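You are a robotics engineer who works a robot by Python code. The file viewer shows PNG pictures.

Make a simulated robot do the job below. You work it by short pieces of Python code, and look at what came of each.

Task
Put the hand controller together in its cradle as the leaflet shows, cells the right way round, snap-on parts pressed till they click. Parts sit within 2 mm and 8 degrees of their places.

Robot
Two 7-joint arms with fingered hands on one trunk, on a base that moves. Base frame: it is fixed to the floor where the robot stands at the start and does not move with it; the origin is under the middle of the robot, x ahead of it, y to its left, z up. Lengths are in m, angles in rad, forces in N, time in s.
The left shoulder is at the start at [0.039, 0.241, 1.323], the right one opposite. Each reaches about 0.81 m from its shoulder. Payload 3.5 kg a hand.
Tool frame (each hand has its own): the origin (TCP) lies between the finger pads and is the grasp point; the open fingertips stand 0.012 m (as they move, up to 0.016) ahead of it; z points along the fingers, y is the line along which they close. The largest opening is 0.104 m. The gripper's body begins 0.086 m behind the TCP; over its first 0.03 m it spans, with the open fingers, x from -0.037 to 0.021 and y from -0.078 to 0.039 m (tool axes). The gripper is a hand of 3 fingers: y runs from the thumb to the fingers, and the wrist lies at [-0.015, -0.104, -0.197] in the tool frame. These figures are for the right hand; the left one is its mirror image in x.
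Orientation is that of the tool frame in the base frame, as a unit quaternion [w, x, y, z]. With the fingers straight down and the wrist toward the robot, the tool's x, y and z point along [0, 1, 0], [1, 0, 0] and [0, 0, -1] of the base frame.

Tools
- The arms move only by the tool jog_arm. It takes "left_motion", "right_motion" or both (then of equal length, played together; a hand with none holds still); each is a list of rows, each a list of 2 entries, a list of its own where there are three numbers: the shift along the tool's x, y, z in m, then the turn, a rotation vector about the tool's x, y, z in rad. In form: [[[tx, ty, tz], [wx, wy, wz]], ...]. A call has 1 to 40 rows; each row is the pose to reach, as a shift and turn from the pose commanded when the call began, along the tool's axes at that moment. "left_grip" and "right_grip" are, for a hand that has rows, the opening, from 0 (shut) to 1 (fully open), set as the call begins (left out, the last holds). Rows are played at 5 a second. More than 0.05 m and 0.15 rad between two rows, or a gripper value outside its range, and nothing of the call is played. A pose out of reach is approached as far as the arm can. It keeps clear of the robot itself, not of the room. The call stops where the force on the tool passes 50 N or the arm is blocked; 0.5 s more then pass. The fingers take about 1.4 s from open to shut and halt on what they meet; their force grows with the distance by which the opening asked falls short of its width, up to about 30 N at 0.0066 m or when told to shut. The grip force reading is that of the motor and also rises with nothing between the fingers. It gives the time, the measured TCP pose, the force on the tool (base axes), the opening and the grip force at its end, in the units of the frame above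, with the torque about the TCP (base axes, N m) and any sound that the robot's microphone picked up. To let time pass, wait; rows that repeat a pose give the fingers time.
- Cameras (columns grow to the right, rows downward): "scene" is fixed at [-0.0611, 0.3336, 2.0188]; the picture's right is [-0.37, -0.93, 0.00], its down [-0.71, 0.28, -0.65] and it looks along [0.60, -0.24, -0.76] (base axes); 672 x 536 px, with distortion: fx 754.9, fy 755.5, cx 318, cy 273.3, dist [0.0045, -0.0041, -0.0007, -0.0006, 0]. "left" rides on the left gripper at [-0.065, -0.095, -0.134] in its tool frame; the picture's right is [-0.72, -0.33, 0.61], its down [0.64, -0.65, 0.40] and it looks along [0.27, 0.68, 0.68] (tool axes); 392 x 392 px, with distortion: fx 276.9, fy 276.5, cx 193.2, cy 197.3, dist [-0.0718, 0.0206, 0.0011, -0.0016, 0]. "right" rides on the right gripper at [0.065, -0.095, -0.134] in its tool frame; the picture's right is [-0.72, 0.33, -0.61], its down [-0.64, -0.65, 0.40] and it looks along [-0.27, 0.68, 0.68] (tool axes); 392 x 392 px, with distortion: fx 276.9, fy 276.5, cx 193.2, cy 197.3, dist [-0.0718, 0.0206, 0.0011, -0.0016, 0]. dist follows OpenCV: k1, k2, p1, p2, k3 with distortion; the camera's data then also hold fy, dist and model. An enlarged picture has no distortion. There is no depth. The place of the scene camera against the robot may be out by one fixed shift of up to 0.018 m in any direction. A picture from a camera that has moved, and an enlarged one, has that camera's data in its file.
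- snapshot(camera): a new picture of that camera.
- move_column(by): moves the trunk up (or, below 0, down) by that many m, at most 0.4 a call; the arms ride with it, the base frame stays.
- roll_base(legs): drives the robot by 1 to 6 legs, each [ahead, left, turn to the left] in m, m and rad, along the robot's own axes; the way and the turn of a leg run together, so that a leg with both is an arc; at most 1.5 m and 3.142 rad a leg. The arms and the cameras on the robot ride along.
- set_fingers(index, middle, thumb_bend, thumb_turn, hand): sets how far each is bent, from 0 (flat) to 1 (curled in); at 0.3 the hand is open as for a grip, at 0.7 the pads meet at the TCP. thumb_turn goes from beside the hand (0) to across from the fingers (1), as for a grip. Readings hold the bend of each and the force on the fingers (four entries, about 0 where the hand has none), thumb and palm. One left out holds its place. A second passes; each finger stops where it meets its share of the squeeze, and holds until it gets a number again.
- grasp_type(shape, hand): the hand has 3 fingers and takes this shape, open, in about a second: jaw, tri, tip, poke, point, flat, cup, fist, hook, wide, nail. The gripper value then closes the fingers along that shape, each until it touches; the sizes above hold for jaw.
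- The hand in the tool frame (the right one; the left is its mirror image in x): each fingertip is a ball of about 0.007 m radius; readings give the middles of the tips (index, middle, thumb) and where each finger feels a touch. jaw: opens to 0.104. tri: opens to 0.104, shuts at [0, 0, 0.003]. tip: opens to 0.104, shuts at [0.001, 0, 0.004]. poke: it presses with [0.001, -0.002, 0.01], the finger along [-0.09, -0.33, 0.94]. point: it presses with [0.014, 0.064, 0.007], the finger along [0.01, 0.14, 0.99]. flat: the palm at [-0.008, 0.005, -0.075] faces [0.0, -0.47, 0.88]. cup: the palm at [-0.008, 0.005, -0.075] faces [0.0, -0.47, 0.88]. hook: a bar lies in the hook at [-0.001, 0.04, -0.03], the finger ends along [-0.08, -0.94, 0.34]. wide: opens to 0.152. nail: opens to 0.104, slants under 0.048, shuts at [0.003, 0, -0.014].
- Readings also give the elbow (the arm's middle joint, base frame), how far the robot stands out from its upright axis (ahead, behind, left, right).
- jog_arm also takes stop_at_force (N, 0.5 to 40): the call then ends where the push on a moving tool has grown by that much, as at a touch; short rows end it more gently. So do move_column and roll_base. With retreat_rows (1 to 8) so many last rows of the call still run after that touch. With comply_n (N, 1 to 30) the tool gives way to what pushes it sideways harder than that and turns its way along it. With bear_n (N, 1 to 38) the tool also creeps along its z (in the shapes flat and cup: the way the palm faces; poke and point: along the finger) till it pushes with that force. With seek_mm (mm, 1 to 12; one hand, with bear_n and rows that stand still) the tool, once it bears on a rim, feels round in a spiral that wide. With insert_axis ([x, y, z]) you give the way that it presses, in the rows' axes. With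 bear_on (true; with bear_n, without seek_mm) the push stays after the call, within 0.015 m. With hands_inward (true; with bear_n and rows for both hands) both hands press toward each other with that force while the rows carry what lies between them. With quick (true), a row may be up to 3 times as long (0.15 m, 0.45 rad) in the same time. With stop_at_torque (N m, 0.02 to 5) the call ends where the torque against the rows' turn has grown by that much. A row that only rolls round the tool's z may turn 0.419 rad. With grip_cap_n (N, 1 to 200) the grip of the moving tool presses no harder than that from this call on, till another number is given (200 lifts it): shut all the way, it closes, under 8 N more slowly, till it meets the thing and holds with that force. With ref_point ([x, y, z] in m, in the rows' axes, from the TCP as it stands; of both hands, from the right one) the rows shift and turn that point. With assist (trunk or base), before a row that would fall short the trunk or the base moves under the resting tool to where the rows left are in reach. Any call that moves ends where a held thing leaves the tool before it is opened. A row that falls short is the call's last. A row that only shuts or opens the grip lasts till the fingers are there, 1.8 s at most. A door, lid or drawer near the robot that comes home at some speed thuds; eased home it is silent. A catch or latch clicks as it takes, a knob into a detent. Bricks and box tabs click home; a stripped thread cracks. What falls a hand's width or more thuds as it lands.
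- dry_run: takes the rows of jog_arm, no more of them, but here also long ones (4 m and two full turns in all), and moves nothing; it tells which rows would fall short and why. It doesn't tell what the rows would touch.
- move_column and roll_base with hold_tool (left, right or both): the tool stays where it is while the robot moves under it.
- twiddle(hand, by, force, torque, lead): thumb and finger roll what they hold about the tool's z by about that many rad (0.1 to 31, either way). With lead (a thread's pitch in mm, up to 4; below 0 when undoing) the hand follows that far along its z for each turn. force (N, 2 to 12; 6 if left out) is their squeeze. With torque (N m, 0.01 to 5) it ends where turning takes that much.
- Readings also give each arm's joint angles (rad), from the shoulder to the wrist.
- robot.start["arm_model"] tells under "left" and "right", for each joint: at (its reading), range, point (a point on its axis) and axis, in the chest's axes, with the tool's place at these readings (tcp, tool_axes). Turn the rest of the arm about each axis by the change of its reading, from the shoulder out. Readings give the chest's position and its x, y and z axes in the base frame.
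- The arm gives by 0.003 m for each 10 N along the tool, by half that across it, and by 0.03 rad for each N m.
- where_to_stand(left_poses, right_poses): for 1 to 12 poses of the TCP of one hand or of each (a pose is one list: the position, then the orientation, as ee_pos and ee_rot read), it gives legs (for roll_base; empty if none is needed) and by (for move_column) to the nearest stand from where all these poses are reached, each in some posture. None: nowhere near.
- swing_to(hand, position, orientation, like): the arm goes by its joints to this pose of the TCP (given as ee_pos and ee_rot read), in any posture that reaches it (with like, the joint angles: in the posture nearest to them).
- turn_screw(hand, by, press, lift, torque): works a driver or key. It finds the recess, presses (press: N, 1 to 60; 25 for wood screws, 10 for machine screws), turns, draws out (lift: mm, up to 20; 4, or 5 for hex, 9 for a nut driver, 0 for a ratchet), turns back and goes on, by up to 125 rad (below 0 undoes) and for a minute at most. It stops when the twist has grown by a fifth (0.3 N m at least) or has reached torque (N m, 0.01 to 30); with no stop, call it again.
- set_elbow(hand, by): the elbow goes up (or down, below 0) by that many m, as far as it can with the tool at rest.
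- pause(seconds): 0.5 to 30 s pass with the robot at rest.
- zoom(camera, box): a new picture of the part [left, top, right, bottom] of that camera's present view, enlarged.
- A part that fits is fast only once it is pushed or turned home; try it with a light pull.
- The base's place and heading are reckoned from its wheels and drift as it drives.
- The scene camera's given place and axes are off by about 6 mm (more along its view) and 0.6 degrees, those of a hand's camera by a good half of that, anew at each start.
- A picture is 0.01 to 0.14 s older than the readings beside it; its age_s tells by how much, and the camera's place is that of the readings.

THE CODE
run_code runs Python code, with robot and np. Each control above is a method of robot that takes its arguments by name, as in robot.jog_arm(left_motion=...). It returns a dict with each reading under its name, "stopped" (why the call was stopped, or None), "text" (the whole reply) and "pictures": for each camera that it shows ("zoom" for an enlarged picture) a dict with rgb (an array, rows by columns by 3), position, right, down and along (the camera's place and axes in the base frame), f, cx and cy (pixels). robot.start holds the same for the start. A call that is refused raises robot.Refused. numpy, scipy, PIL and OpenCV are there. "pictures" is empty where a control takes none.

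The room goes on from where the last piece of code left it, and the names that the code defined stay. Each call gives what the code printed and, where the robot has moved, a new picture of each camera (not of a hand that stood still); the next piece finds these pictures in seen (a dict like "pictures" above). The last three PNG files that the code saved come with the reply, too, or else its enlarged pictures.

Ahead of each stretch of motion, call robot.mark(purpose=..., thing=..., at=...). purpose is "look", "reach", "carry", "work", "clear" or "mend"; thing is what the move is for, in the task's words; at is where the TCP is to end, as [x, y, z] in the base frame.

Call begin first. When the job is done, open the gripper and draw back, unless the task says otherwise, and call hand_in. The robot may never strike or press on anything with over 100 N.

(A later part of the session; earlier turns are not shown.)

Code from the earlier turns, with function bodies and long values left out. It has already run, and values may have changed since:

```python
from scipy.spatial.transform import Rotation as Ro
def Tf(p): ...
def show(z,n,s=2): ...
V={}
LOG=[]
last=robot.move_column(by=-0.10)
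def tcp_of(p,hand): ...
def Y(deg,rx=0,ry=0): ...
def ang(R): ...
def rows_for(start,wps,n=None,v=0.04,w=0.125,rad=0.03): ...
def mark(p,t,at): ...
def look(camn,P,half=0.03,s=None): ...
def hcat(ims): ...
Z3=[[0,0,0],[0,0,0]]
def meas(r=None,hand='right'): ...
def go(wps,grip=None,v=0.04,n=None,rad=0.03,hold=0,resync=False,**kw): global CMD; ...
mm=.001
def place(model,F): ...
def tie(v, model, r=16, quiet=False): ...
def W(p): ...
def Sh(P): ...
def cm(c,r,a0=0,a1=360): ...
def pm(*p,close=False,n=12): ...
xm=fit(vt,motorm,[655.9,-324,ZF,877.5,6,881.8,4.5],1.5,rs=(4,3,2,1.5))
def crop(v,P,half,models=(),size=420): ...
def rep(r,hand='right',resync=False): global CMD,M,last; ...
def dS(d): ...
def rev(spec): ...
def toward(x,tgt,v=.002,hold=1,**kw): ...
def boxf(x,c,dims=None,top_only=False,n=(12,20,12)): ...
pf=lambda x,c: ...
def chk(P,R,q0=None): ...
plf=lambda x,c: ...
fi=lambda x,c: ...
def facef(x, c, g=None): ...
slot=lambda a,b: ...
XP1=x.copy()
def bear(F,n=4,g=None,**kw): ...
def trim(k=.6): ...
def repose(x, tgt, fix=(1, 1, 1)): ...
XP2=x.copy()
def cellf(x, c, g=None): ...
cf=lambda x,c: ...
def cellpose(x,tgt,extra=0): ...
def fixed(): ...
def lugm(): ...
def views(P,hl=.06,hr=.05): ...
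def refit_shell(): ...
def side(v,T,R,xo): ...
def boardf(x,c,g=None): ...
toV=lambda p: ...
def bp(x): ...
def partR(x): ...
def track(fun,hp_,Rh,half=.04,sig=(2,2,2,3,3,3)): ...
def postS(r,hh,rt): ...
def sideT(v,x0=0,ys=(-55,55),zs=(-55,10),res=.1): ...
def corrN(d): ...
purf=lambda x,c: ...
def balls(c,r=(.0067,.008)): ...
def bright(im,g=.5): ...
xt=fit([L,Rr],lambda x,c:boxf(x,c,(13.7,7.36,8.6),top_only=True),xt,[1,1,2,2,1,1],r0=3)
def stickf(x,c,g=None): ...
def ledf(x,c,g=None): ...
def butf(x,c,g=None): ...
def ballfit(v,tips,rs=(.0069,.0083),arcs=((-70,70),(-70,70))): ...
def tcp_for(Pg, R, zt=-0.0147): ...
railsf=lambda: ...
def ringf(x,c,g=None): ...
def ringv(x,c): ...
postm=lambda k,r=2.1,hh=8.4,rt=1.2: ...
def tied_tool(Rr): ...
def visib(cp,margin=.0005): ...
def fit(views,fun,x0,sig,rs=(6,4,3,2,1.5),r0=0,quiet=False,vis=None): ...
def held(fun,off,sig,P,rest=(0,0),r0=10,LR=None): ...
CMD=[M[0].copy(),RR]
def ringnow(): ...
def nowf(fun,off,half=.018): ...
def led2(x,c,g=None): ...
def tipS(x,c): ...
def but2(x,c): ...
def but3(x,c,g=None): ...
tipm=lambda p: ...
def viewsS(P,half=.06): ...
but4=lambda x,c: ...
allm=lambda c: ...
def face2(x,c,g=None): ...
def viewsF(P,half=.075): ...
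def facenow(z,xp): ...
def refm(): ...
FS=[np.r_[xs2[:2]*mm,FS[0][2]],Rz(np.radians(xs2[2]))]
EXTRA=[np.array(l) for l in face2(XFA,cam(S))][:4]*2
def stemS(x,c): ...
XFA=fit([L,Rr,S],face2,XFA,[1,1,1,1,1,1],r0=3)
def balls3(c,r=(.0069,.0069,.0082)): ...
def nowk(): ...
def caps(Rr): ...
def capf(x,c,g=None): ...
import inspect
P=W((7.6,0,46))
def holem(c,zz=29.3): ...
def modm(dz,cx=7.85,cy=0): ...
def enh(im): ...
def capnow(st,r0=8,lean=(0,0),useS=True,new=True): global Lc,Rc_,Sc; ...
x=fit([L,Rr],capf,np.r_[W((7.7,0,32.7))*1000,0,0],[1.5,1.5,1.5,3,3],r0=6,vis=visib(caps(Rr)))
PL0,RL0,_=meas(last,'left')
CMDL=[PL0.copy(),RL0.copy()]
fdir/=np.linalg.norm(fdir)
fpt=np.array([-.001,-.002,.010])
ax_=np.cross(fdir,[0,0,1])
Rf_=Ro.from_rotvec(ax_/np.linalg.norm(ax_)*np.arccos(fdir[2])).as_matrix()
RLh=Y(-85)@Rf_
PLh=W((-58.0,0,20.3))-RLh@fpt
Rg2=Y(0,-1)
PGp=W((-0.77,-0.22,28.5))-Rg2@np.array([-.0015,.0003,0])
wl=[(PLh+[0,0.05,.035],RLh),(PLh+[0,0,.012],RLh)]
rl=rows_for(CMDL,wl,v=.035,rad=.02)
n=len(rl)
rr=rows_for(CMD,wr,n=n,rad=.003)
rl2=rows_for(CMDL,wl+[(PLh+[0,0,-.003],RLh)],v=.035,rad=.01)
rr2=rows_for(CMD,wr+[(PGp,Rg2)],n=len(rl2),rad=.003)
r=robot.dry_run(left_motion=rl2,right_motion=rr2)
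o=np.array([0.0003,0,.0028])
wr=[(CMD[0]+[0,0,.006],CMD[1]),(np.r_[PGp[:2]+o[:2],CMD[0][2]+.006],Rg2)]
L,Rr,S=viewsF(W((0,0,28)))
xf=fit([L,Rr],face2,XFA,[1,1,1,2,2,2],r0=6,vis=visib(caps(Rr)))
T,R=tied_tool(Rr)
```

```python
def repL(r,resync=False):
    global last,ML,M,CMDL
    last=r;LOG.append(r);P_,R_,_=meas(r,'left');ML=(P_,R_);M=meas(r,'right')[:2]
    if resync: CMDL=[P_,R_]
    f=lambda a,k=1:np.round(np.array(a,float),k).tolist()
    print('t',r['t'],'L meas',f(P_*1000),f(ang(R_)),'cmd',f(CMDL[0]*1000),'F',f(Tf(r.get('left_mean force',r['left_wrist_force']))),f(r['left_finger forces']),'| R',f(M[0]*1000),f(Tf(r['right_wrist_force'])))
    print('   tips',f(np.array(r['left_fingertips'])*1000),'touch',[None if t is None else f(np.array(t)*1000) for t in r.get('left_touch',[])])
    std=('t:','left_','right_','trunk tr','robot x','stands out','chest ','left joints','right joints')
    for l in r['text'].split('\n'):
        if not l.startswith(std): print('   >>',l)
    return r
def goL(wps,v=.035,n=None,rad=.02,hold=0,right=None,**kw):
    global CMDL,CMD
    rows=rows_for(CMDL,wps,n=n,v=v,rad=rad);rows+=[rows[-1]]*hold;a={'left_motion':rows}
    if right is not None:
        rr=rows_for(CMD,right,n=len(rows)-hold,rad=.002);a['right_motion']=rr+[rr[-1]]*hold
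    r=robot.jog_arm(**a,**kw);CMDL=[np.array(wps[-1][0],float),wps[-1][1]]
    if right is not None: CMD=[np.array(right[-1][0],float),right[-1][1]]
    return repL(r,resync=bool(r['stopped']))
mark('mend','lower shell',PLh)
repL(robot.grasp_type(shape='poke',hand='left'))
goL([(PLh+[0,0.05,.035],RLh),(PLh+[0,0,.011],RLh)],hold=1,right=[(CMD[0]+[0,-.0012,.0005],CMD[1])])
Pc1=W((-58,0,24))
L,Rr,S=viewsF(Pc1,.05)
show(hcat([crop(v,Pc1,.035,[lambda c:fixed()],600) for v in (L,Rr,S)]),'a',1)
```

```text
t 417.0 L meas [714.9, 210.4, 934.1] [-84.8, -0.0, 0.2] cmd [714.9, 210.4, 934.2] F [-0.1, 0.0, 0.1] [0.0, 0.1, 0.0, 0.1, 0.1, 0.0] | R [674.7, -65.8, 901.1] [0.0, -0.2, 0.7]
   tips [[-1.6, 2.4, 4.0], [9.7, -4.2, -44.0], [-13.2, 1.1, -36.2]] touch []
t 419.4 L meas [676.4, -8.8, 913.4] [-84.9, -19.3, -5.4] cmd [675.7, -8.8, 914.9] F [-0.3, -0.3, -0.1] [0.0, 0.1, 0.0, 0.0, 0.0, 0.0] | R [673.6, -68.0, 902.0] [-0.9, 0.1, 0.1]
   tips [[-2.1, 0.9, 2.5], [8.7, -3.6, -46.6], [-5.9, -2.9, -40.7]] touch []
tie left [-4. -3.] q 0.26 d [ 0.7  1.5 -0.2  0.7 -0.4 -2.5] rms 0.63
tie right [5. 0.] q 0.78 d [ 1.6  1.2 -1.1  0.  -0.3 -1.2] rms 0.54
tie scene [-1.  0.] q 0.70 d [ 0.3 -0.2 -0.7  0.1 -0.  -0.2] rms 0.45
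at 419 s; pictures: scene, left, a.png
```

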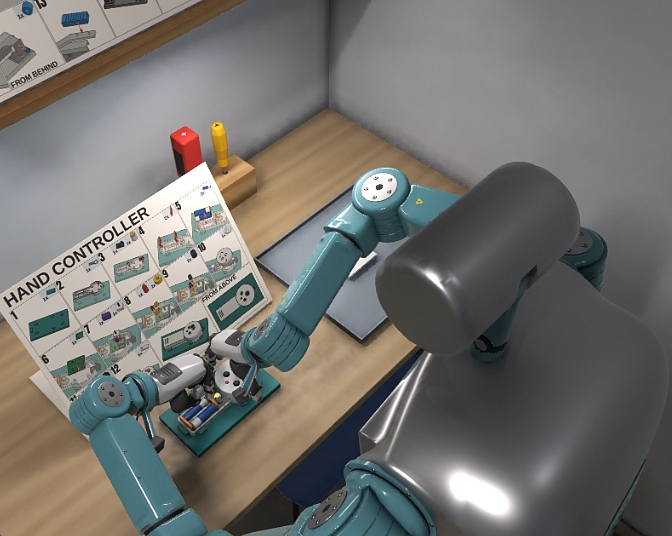

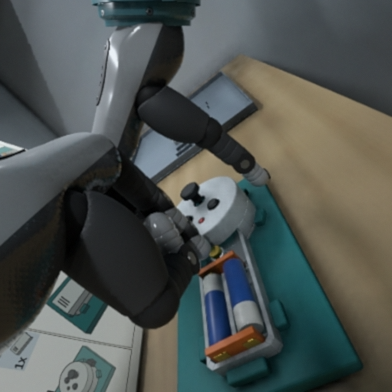

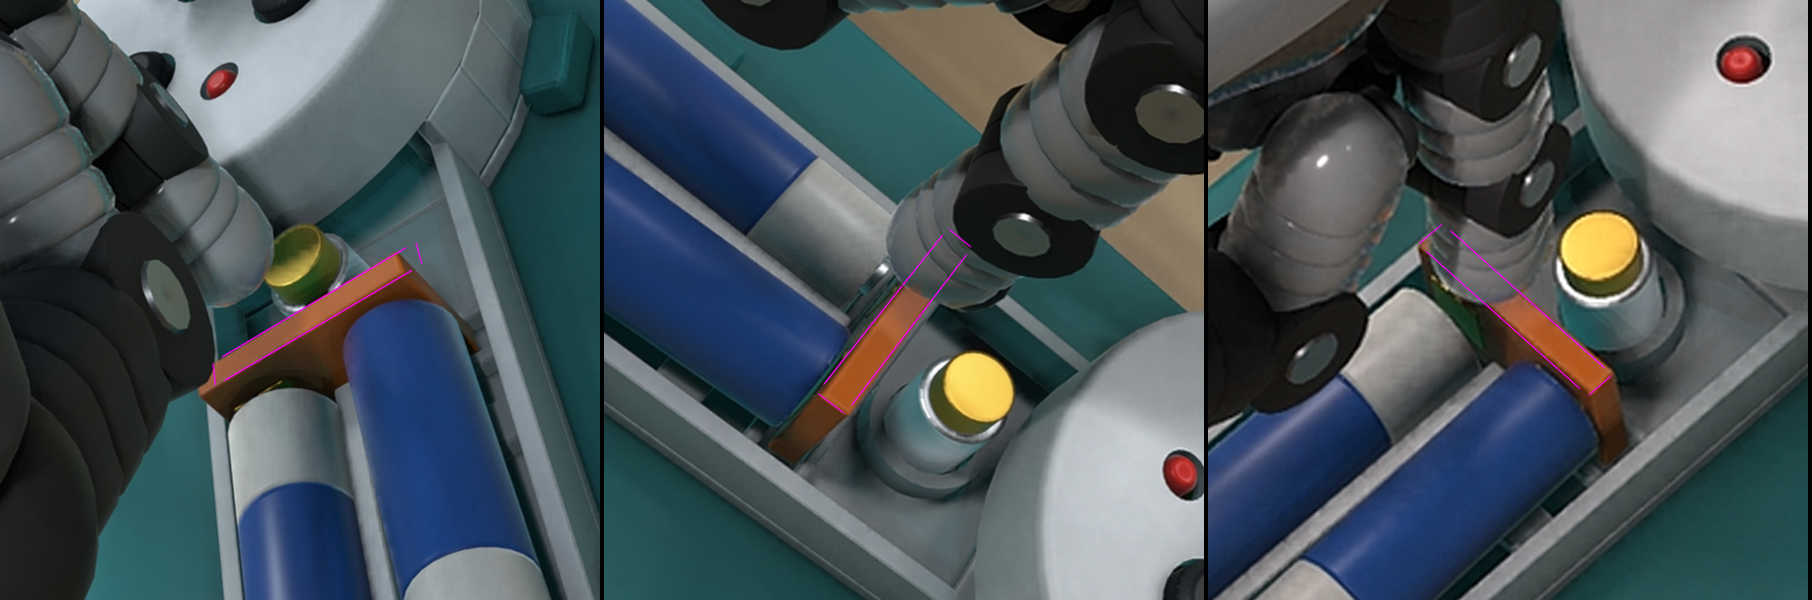

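```python
def ballm(x,c,r=.0069,lo=150,hi=390):
    t=np.array(x[:3])*mm;w=t-c['position'];w/=np.linalg.norm(w);a=np.cross(w,[0,0,1]);a/=np.linalg.norm(a);b=np.cross(a,w)
    if b[2]<0:b=-b
    th=np.radians(np.linspace(lo+20,hi-20,40));return [t+r*(np.cos(th)[:,None]*a+np.sin(th)[:,None]*b)]
b0=(ML[0]+ML[1]@np.array([-.0019,.0016,.0033]))*1000;print(Sh(b0*mm))
L['d']=np.zeros(6);Tl,Rl_=tcp_of(L,'left');L['d'][:3]=ML[0]-Tl;tie(L,refm(),16)
xb_=fit([L,Rr,S],ballm,b0,[2,2,2],r0=10);print(Sh(xb_*mm))
show(hcat([crop(v,W((-58,0,30)),.022,[lambda c:fixed(),lambda c:ballm(xb_,c)],600) for v in (L,Rr,S)]),'a',1)
```

```text
[-56.726    0.5408  37.3732]
tie left [-9. -1.] q 0.56 d [-1.5  1.9 -0.1 -1.2  0.9 -5.1] rms 0.47
fit [673.6   -9.67 911.76] +- [0.06 0.06 0.09] w [0.47, 0.42, 0.39]
[-58.6459  -0.2792  38.1551]
at 419 s; pictures: a.png
```

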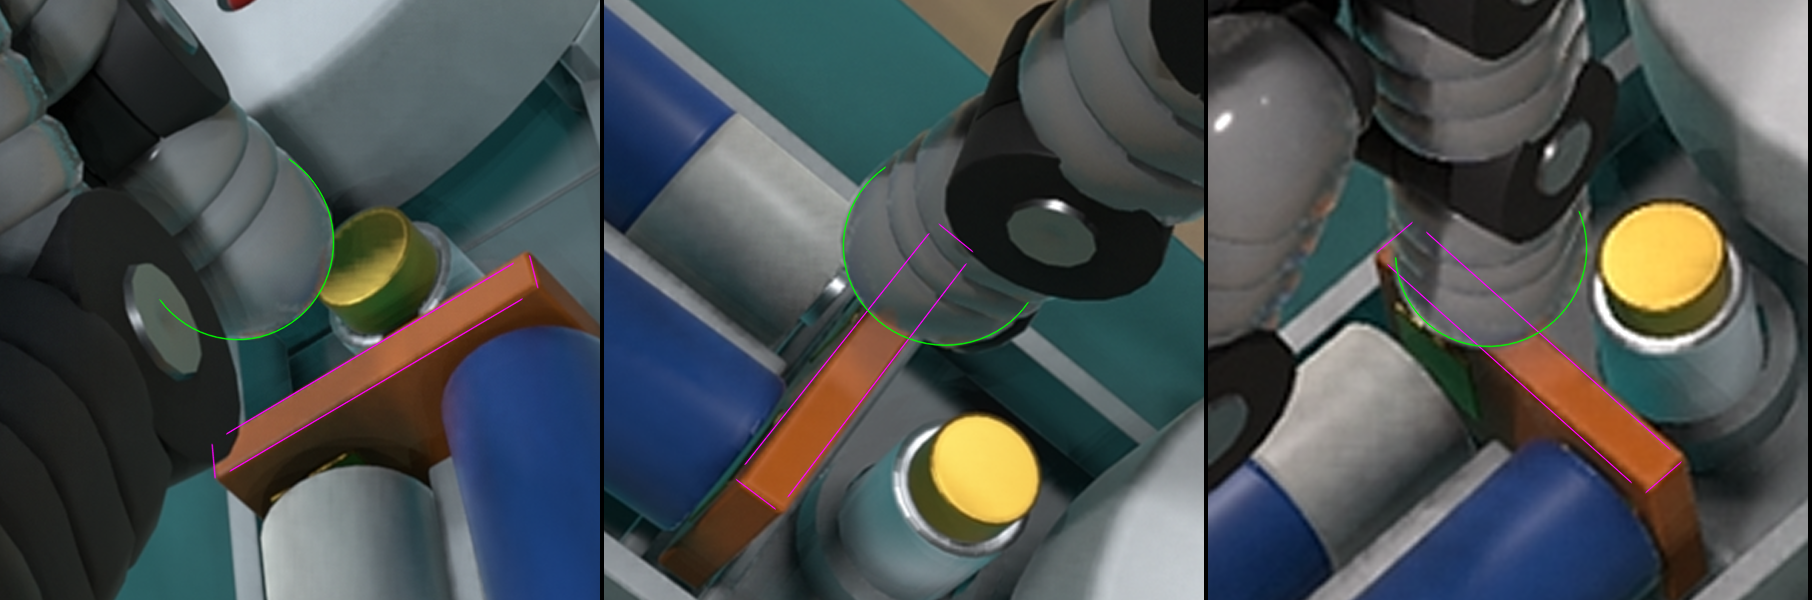

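```python
d=dS((0.7,0.2,0))
goL([(CMDL[0]+d+[0,0,-.004],RLh),(CMDL[0]+d+[0,0,-.0105],RLh)],v=.004,rad=.001,hold=0)
L,Rr,S=viewsF(Pc1,.05)
xb_=fit([Rr,S],ballm,W((-57.9,0,27.8))*1000,[2,2,2],r0=10);print(Sh(xb_*mm))
show(hcat([crop(v,W((-58,0,24)),.022,[lambda c:fixed(),lambda c:ballm(xb_,c)],600) for v in (Rr,S)]),'a',1)
```

```text
t 420.7 L meas [676.1, -9.0, 905.1] [-85.0, -19.3, -5.4] cmd [675.9, -9.5, 904.4] F [0.3, 0.1, -0.4] [0.1, 0.1, 0.0, 0.1, 0.0, 0.1] | R [673.6, -68.1, 902.0] [-0.2, 0.3, -0.2]
   tips [[-2.1, 0.9, 2.5], [8.7, -3.6, -46.6], [-5.9, -2.9, -40.7]] touch []
tie left [-5.  1.] q 0.18 d [ 0.5  0.5 -0.2  1.3 -0.  -2. ] rms 0.80
tie right [5. 1.] q 0.72 d [ 1.6  1.2 -1.1  0.2 -0.2 -1.4] rms 0.52
tie scene [0. 0.] q 0.66 d [ 0.3 -0.2 -0.7  0.1 -0.  -0.2] rms 0.47
fit [673.03  -9.63 903.7 ] +- [0.3  0.08 0.46] w [0.46, 0.54]
[-58.6821  -0.8416  30.1019]
at 421 s; pictures: scene, left, a.png
```

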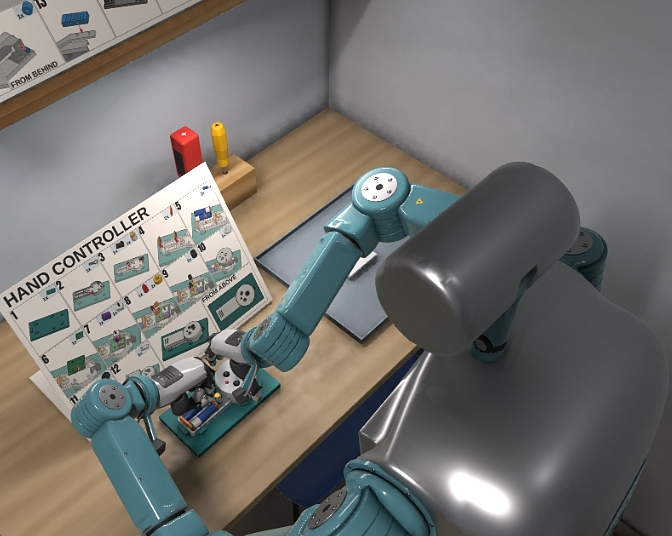

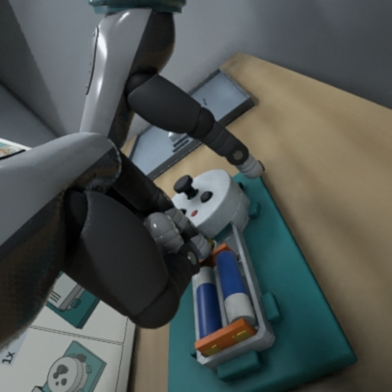

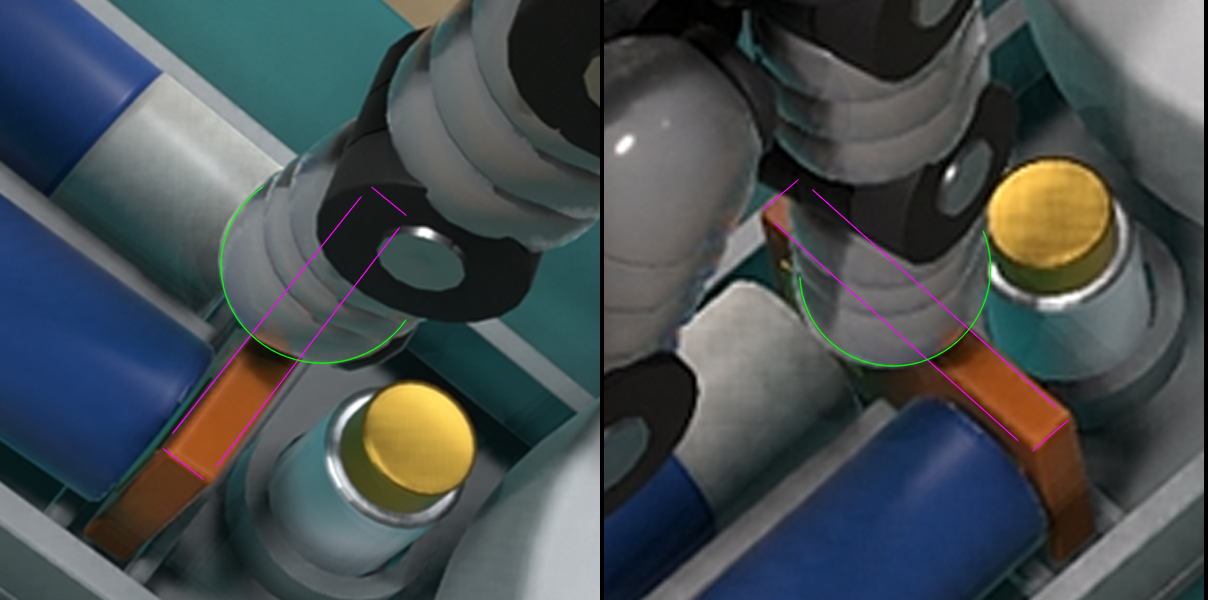

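```python
d=dS((0.9,0.4,0))
goL([(CMDL[0]+d+[0,0,-.0015],RLh),(CMDL[0]+d+[0,0,-.004],RLh)],n=3,rad=.0005)
repL(robot.jog_arm(left_motion=[Z3]*7,bear_n=20,bear_on=True));print(last['left_wrist_force'])
L,Rr,S=viewsF(Pc1,.05)
xb_=fit([Rr,S],ballm,W((-57.9,0,26.5))*1000,[2,2,2],r0=10);print(Sh(xb_*mm))
show(hcat([crop(v,W((-58,0,24)),.03,[lambda c:fixed(),lambda c:ballm(xb_,c)],600) for v in (Rr,S)]),'a',1)
```

```text
t 421.6 L meas [676.9, -10.2, 900.9] [-85.0, -19.4, -5.4] cmd [676.3, -10.4, 900.4] F [0.6, -0.4, 1.8] [1.5, 0.0, 0.0, 0.1, 0.0, 0.0] | R [673.5, -68.1, 902.1] [-0.5, 0.2, -0.5]
   tips [[-2.1, 0.9, 2.5], [8.7, -3.6, -46.6], [-5.9, -2.9, -40.7]] touch [[-1.9, -0.9, 7.8], None, None]
t 423.8 L meas [678.5, -11.7, 898.8] [-85.1, -19.9, -5.0] cmd [676.3, -10.4, 900.4] F [-0.4, -1.4, 16.2] [19.3, 0.1, 0.1, 0.1, 0.0, 0.1] | R [673.2, -68.1, 902.7] [-0.0, 0.2, -0.7]
   tips [[-2.0, -2.1, 2.3], [8.7, -3.6, -46.6], [-5.3, -4.4, -41.1]] touch [[-2.3, -2.8, 6.2], None, None]
   >> heard: snap
[0.8, -1.1, 19.3]
tie left [-2.  1.] q 0.23 d [ 0.8  0.2 -0.5 -0.8  0.3  0. ] rms 0.89
tie right [ 5. -4.] q 0.69 d [ 0.  -0.5 -0.6 -0.7  0.  -1.7] rms 0.51
tie scene [1. 1.] q 0.57 d [ 0.5 -0.4 -1.   0.1 -0.  -0.2] rms 0.44
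fit [674.05  -9.97 897.83] +- [0.31 0.08 0.5 ] w [0.49, 0.39]
[-58.341    0.1724  24.2328]
at 424 s; pictures: scene, left, a.png
```

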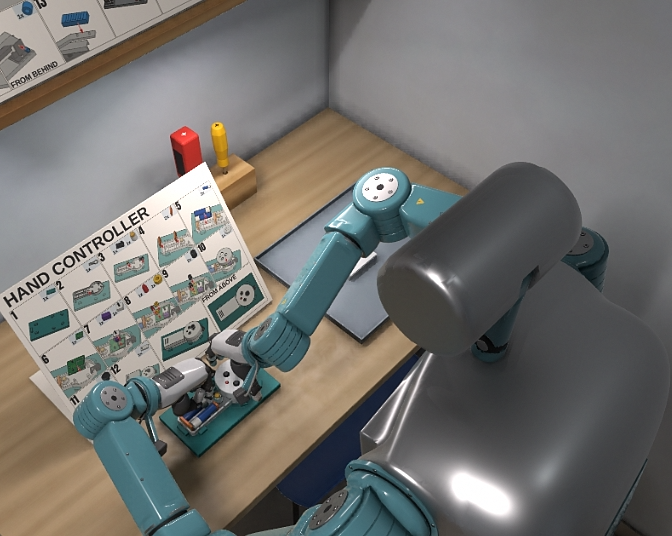

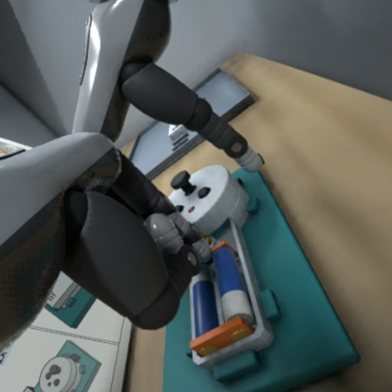

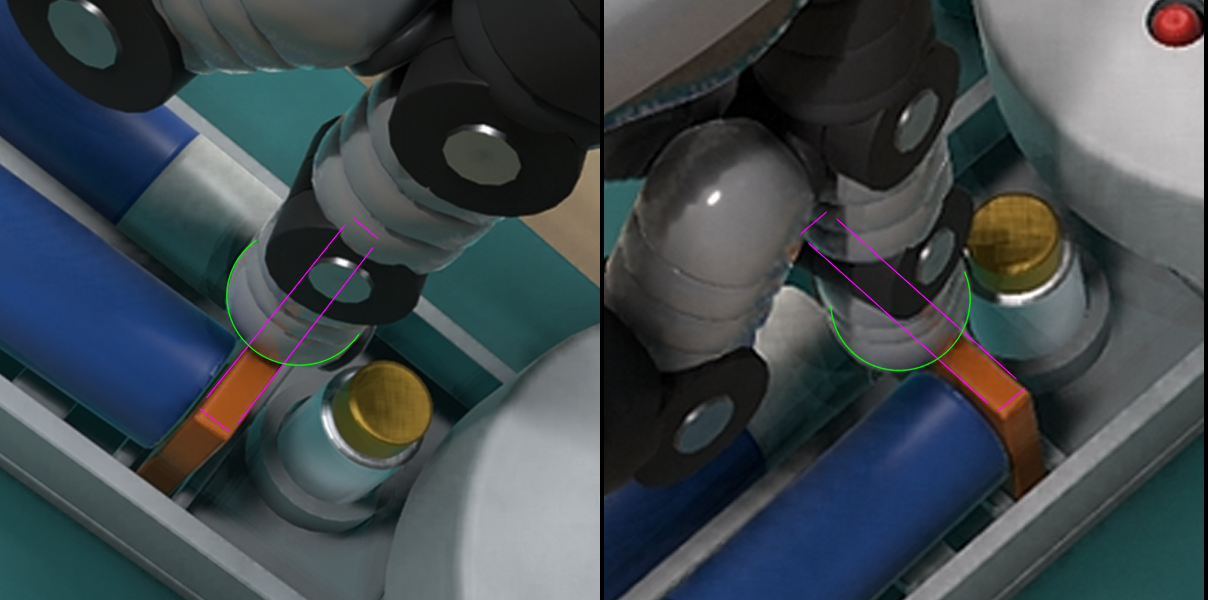

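```python
for i,r in enumerate(LOG):
    F=Tf(r['right_wrist_force']);Fm=Tf(r['right_mean force']) if 'right_mean force' in r else F*np.nan
    if max(F[2],np.nan_to_num(Fm[2]))>1.7 and i<190:
        P_=Tf(np.array(r['right_ee_pos']));print(i,r['t'],Sh(P_).round(0),F.round(1),Fm.round(1),r['right_grasp_force'])
print({k:(V[k]['rgb'].shape) for k in V})
```

```text
12 26.0 [-58.   5.  13.] [-0.3 -1.8  3.3] [-0.6 -1.4  3.9] 7.9
25 49.0 [348. -21.   4.] [0.8 0.2 2.8] [-0.  -0.1  1.8] 0.0
26 50.7 [348. -21.   4.] [-0.3  0.3  1.2] [-0.8  0.1  3. ] 5.2
28 54.6 [36.  0. 26.] [-0.1 -0.5  2.8] [nan nan nan] 5.4
30 58.0 [39.  1. 20.] [-0.2 -1.1  4.5] [-0.3 -1.6  3.7] 4.8
40 75.9 [-44.   1.  16.] [-0.6 -1.1  1.7] [ 0.2 -0.5  2.2] 3.4
49 94.2 [-57.  -0.  20.] [-0.9  0.2  2.7] [-0.2  0.4  2. ] 3.7
58 113.4 [-113.    2.   21.] [-1.   0.1  3. ] [-0.5 -0.3  2.2] 4.4
75 146.7 [409. -23.   5.] [ 0.2 -0.2  2. ] [0.  0.  0.6] 0.1
76 148.1 [409. -23.   6.] [ 1.1 -0.3  1.7] [-0.4 -0.2  2.5] 5.3
84 162.1 [-85.  -9.  23.] [-2.3  0.3  2.1] [nan nan nan] 0.0
88 168.6 [269.  40.   2.] [-0.4 -0.2  2. ] [ 0.3 -0.   2.1] 0.0
89 170.0 [269.  40.   3.] [ 0.8 -0.   3. ] [ 0.8 -0.1  2.6] 4.9
96 182.3 [-3.  5. 26.] [-3.9 -1.6  2.3] [nan nan nan] 0.1
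103 193.1 [509. -21. -16.] [-0.1 -1.2  4.1] [-0.1 -0.3  1.7] 0.0
104 194.4 [509. -21. -15.] [0.  0.5 2.9] [ 0.8 -0.2  2.8] 4.9
112 208.3 [ 14. -30.  18.] [ 0.7 -0.6  6.6] [-0.2 -0.5  4.4] 0.1
121 224.7 [12.  4. 18.] [-0.7 -0.7  3.7] [-0.  -0.2  2.5] 4.5
122 227.0 [11.  3. 19.] [-0.5 -0.4  5.5] [ 0.5 -0.1  4.4] 0.0
126 233.3 [297. -17. -15.] [-1.3 -0.6  3.4] [ 0. -0.  1.] 0.1
127 234.8 [297. -15. -16.] [1.3 0.6 3.9] [0.7 0.7 3. ] 4.6
136 250.5 [471. -21. -17.] [ 0.2 -0.5  2.2] [-0.6 -0.1  2.3] 0.2
137 252.0 [469. -20. -18.] [ 0.5 -0.7  3. ] [ 0.5 -0.7  2.9] 5.7
142 260.6 [121.  10. -20.] [ 0.4 -0.2  1.8] [0.2 0.1 1. ] 0.1
143 262.1 [121.  10. -20.] [ 0.6 -1.5  3.9] [ 0.9 -0.   3.4] 7.4
160 292.1 [-16.   3.  12.] [1.9 0.1 2.1] [nan nan nan] 0.1
182 331.1 [-11.  15.  15.] [ 1.8 -1.1  2.7] [ 0.5 -0.   0.9] 7.1
{'R0': (392, 392, 3), 'L0': (392, 392, 3), 'R1': (392, 392, 3), 'L1': (392, 392, 3), 'R2': (1179, 996, 3), 'L2': (1088, 1183, 3), 'A': (538, 672, 3), 'B': (538, 672, 3), 'C': (538, 672, 3), 'D': (538, 672, 3), 'SL': (538, 672, 3), 'R3': (1182, 816, 3), 'L3': (788, 1004, 3), 'S3': (538, 672, 3), 'L3b': (392, 392, 3), 'R4': (774, 776, 3), 'R5': (773, 775, 3), 'R6': (772, 775, 3), 'R7': (1179, 996, 3), 'L7': (562, 563, 3), 'S7': (538, 672, 3), 'L8': (563, 564, 3), 'R8': (1009, 1131, 3), 'L9': (566, 567, 3), 'R9': (758, 852, 3), 'L10': (594, 595, 3), 'R10': (759, 699, 3), 'R10b': (611, 610, 3), 'S10': (538, 672, 3), 'L11': (566, 567, 3), 'R11': (1571, 926, 3), 'S11': (629, 670, 3), 'R12': (970, 893, 3), 'L12': (392, 392, 3), 'R12b': (603, 640, 3), 'R13': (567, 568, 3), 'L13': (392, 392, 3), 'R14': (566, 567, 3), 'R15': (572, 573, 3), 'R16': (1053, 926, 3), 'S16': (538, 672, 3), 'R17': (1055, 1169, 3), 'S20': (538, 672, 3), 'L20': (486, 486, 3), 'R20': (854, 851, 3), 'R21':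 (653, 656, 3), 'R22': (652, 654, 3), 'R23': (979, 984, 3)}
at 424 s; pictures: none, as the robot has not moved
```

```python
show(V['SL']['rgb'],'a',2)
show(V['L2']['rgb'],'b',1.3)
show(V['R2']['rgb'],'c',1.3)
```

```text
at 424 s; pictures: a.png, b.png, c.png
```

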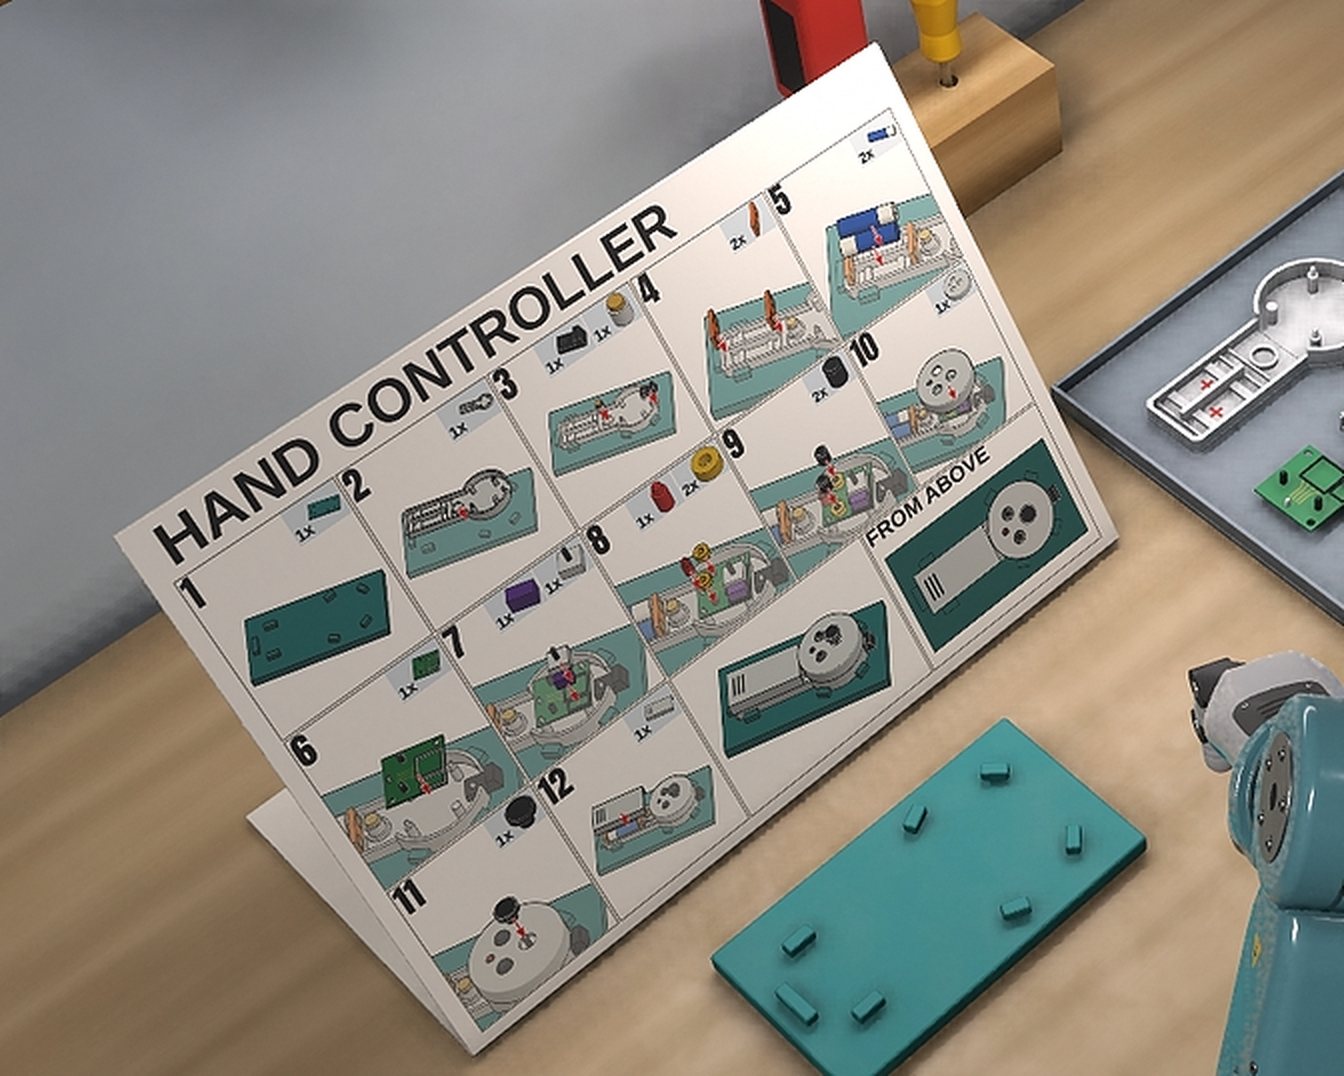

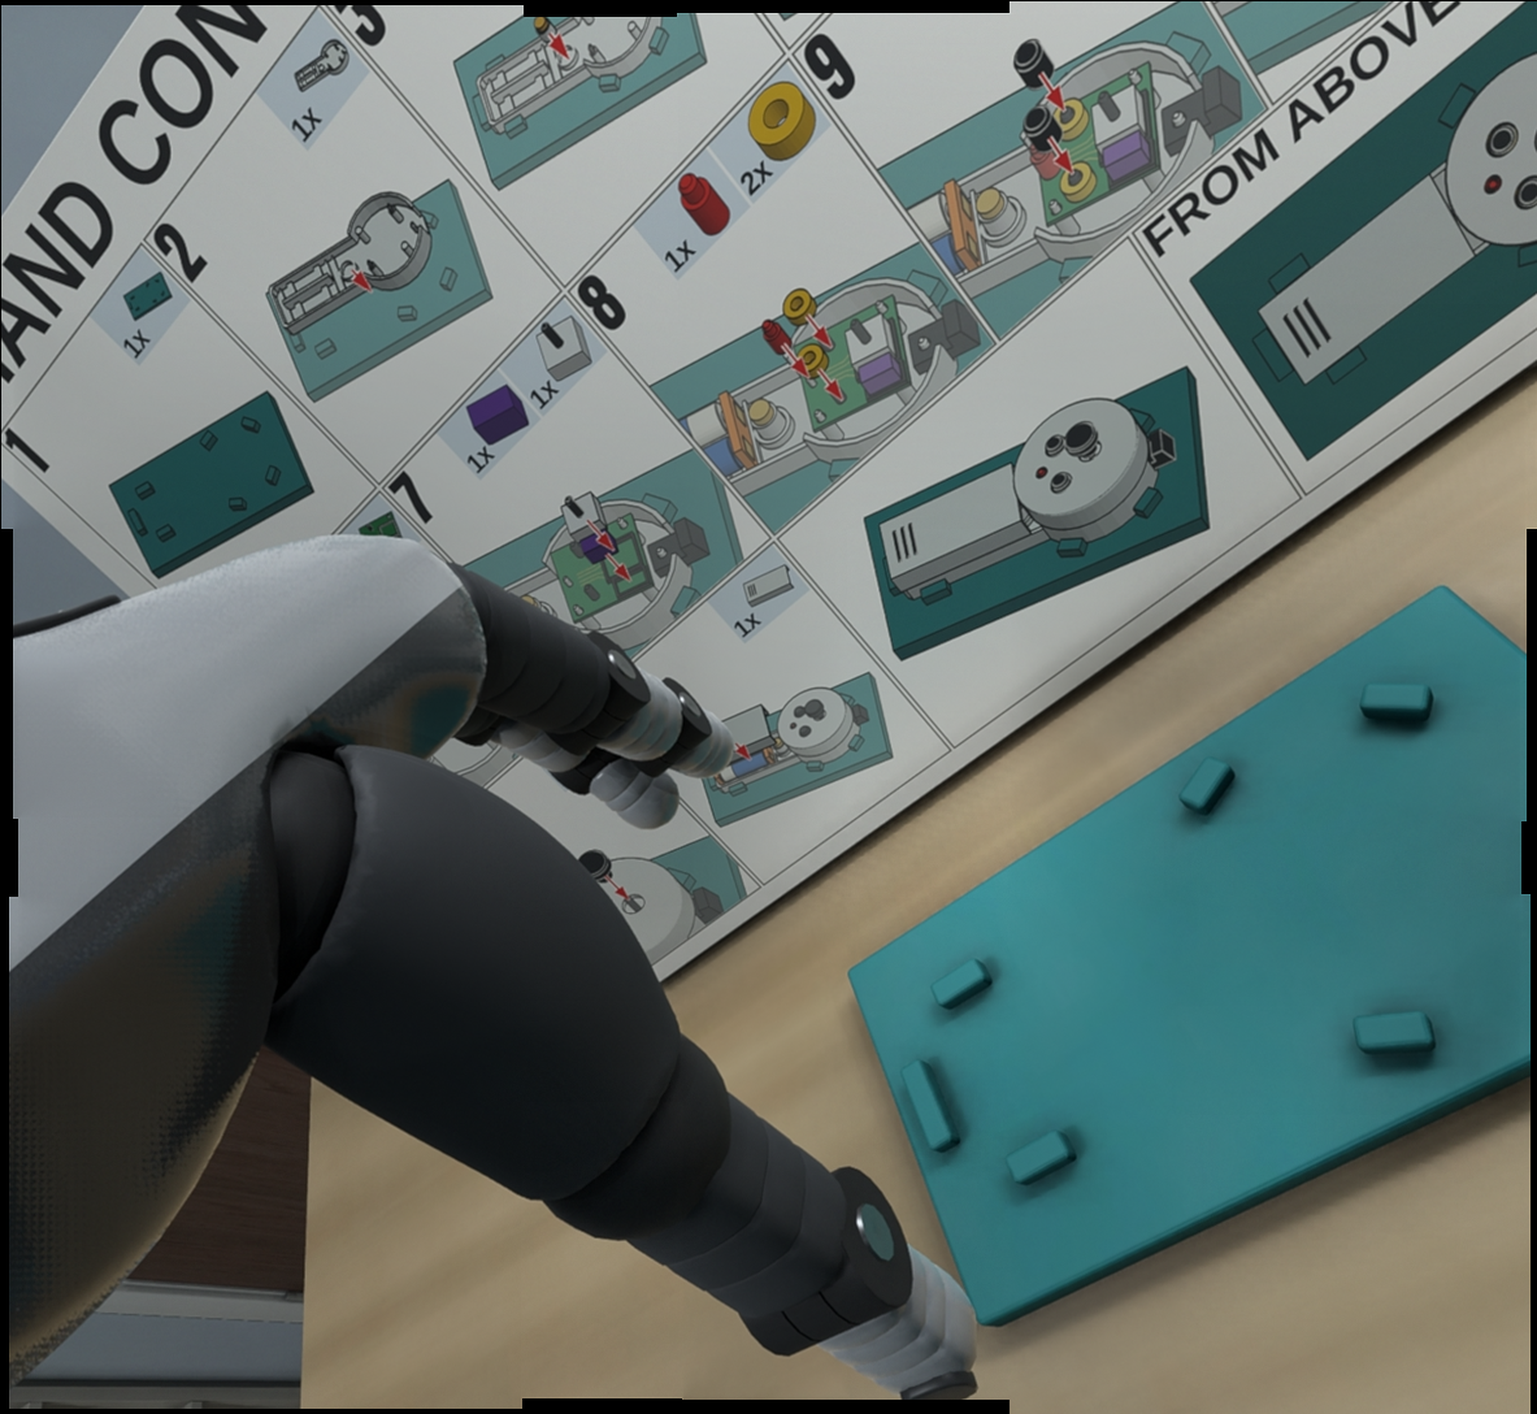

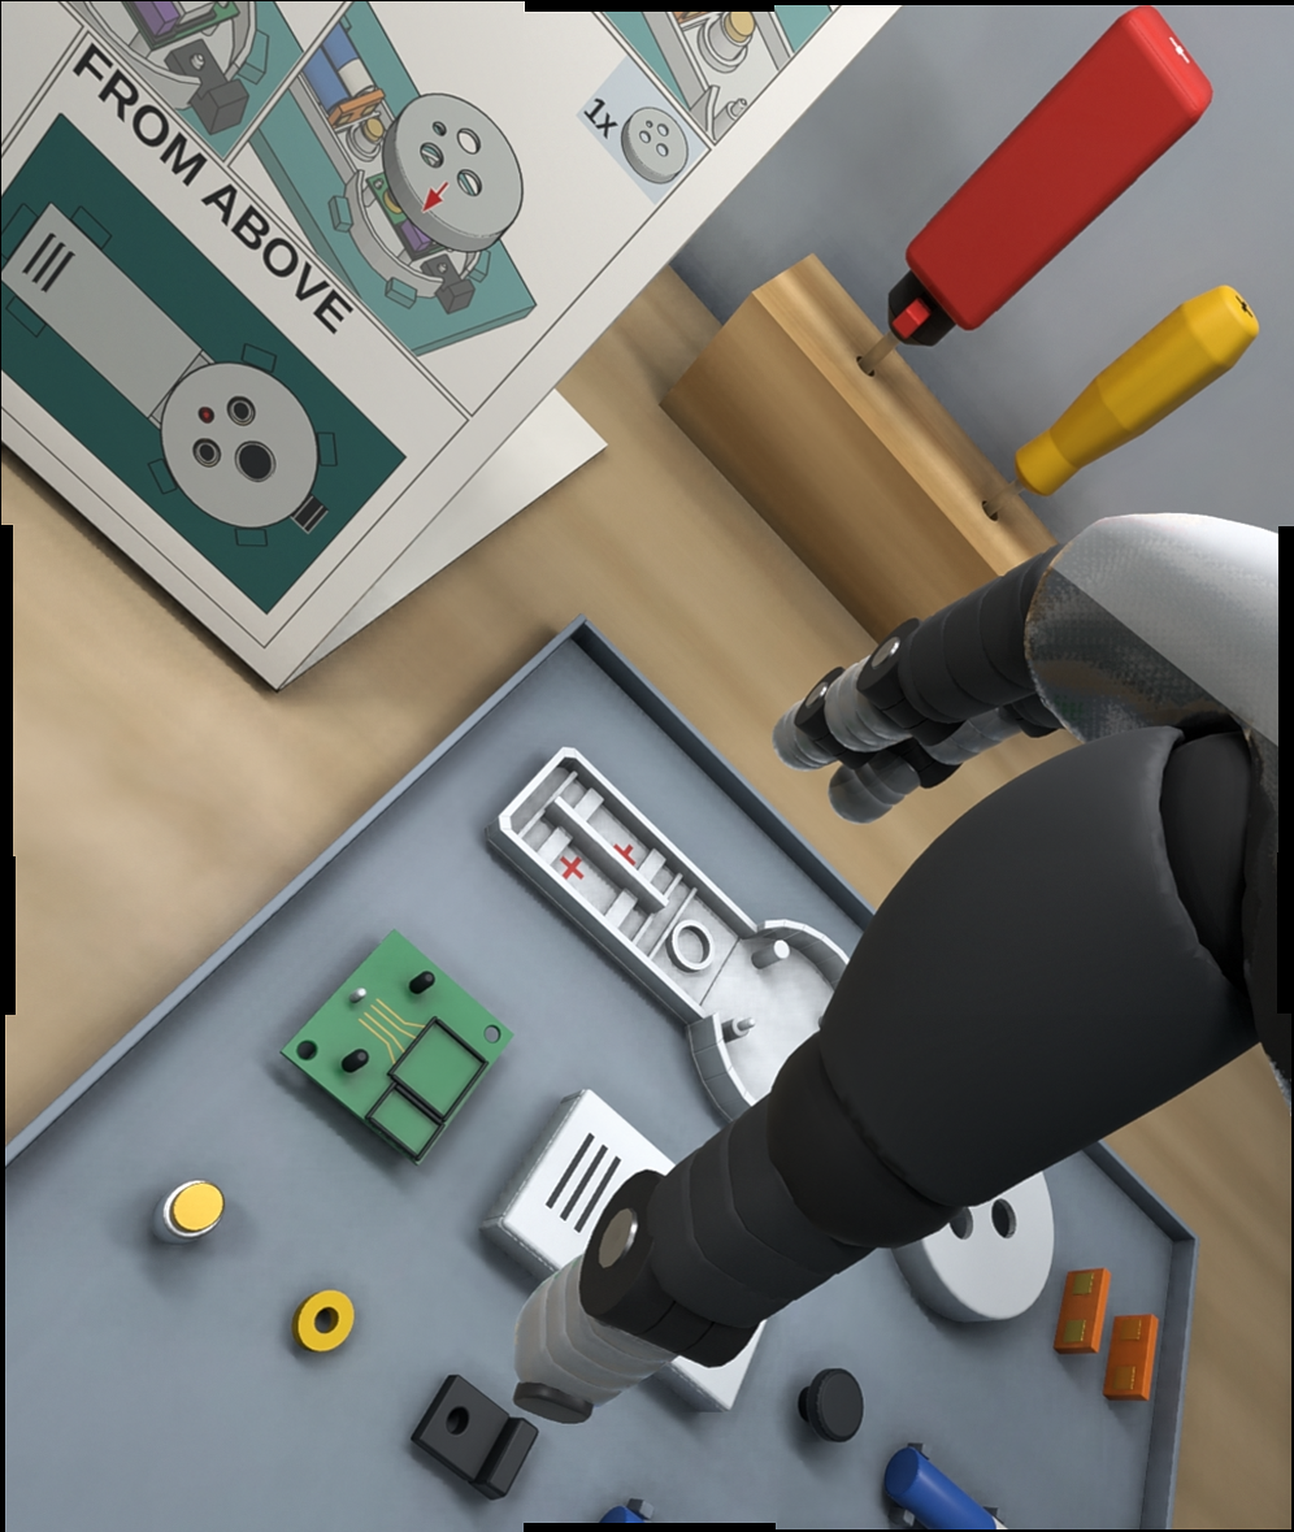

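```python
print(XP1,XP2,xt,xm)
for k in ['R4','R5','R6','R7','R8','R9','R10','R10b','R11','R12','R12b','R13','R14','R15','R16','R17','R20','R21','R22','R23']:
    T_,R_=tcp_of(V[k],'right');print(k,Sh(T_).round(0),end='; ')
```

```text
[674.3282 -10.5027 876.8899  -1.0339  -0.0742   1.0894] [674.0991  44.3996 877.1392   0.4495   0.2061  -2.2208] [658.8159 -78.1245 891.2901  -1.4678  -0.0965  -1.0924] [ 656.175  -324.2444  863.8523  877.0049    5.5647  881.1235    4.5001]
R4 [309. 122.   4.]; R5 [309. 122.   5.]; R6 [308. 122.  34.]; R7 [-58.   2.  35.]; R8 [-52.   9.  13.]; R9 [-59.   4.  12.]; R10 [-135.  -33.   23.]; R10b [-58.  -2.  55.]; R11 [47.  9. 79.]; R12 [348. -21.  27.]; R12b [348. -21.  27.]; R13 [348. -21.   4.]; R14 [347. -22.   3.]; R15 [349. -21.  23.]; R16 [524. 121.  26.]; R17 [405. -23.  25.]; R20 [38.  6. 72.]; R21 [509. -23.   4.]; R22 [549.  36.   6.]; R23 [462. 120.  32.];
at 424 s; pictures: none, as the robot has not moved
```

```python
def wallm():
    o=[]
    for w in [21,18.5,-18.5,-21]: o+=pm((-113,w+.2,10.4),(-36,w,10.4),n=40)
    o+=pm((-118.8,-16,10.4),(-118.8,16,10.4),n=30)+pm((-116.15,-15,10.4),(-116.15,15,10.4),n=20)
    return place(o,FS)+EXTRA
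Pb=W((-70,0,15))
Rr=look('right',Pb,.075,5);T,R=tcp_of(Rr,'right');Rr['d']=np.r_[M[0]-T,0,0,0];tie(Rr,wallm(),14)
S=look('scene',Pb,.085,6);S['d']=np.zeros(6);tie(S,wallm(),5)
L=look('left',Pb,.075,5);T,R=tcp_of(L,'left');L['d']=np.r_[ML[0]-T,0,0,0];tie(L,wallm(),16)
mot=lambda c:place([cm((-44.25,.15,19.45),4.55)],FS)
a=[crop(v,W((-56,-8,16)),.018,[lambda c:fixed()+mot(c),lambda c:wallm()],600) for v in (L,Rr,S)]
b=[crop(v,W((-113,-4,16)),.022,[lambda c:fixed(),lambda c:wallm()],600) for v in (L,Rr,S)]
show(np.vstack([hcat(a),hcat(b)]),'a',1)
```

```text
tie right [ 7. -5.] q 0.73 d [-0.1 -0.5 -0.6 -0.  -0.9 -1.5] rms 0.53
tie scene [-1.  0.] q 0.64 d [ 0.1 -0.3 -0.5  0.1  0.  -0.2] rms 0.39
tie left [-12.   2.] q 0.62 d [-1.1 -0.2 -1.3  0.9 -0.  -2. ] rms 0.45
at 424 s; pictures: a.png
```

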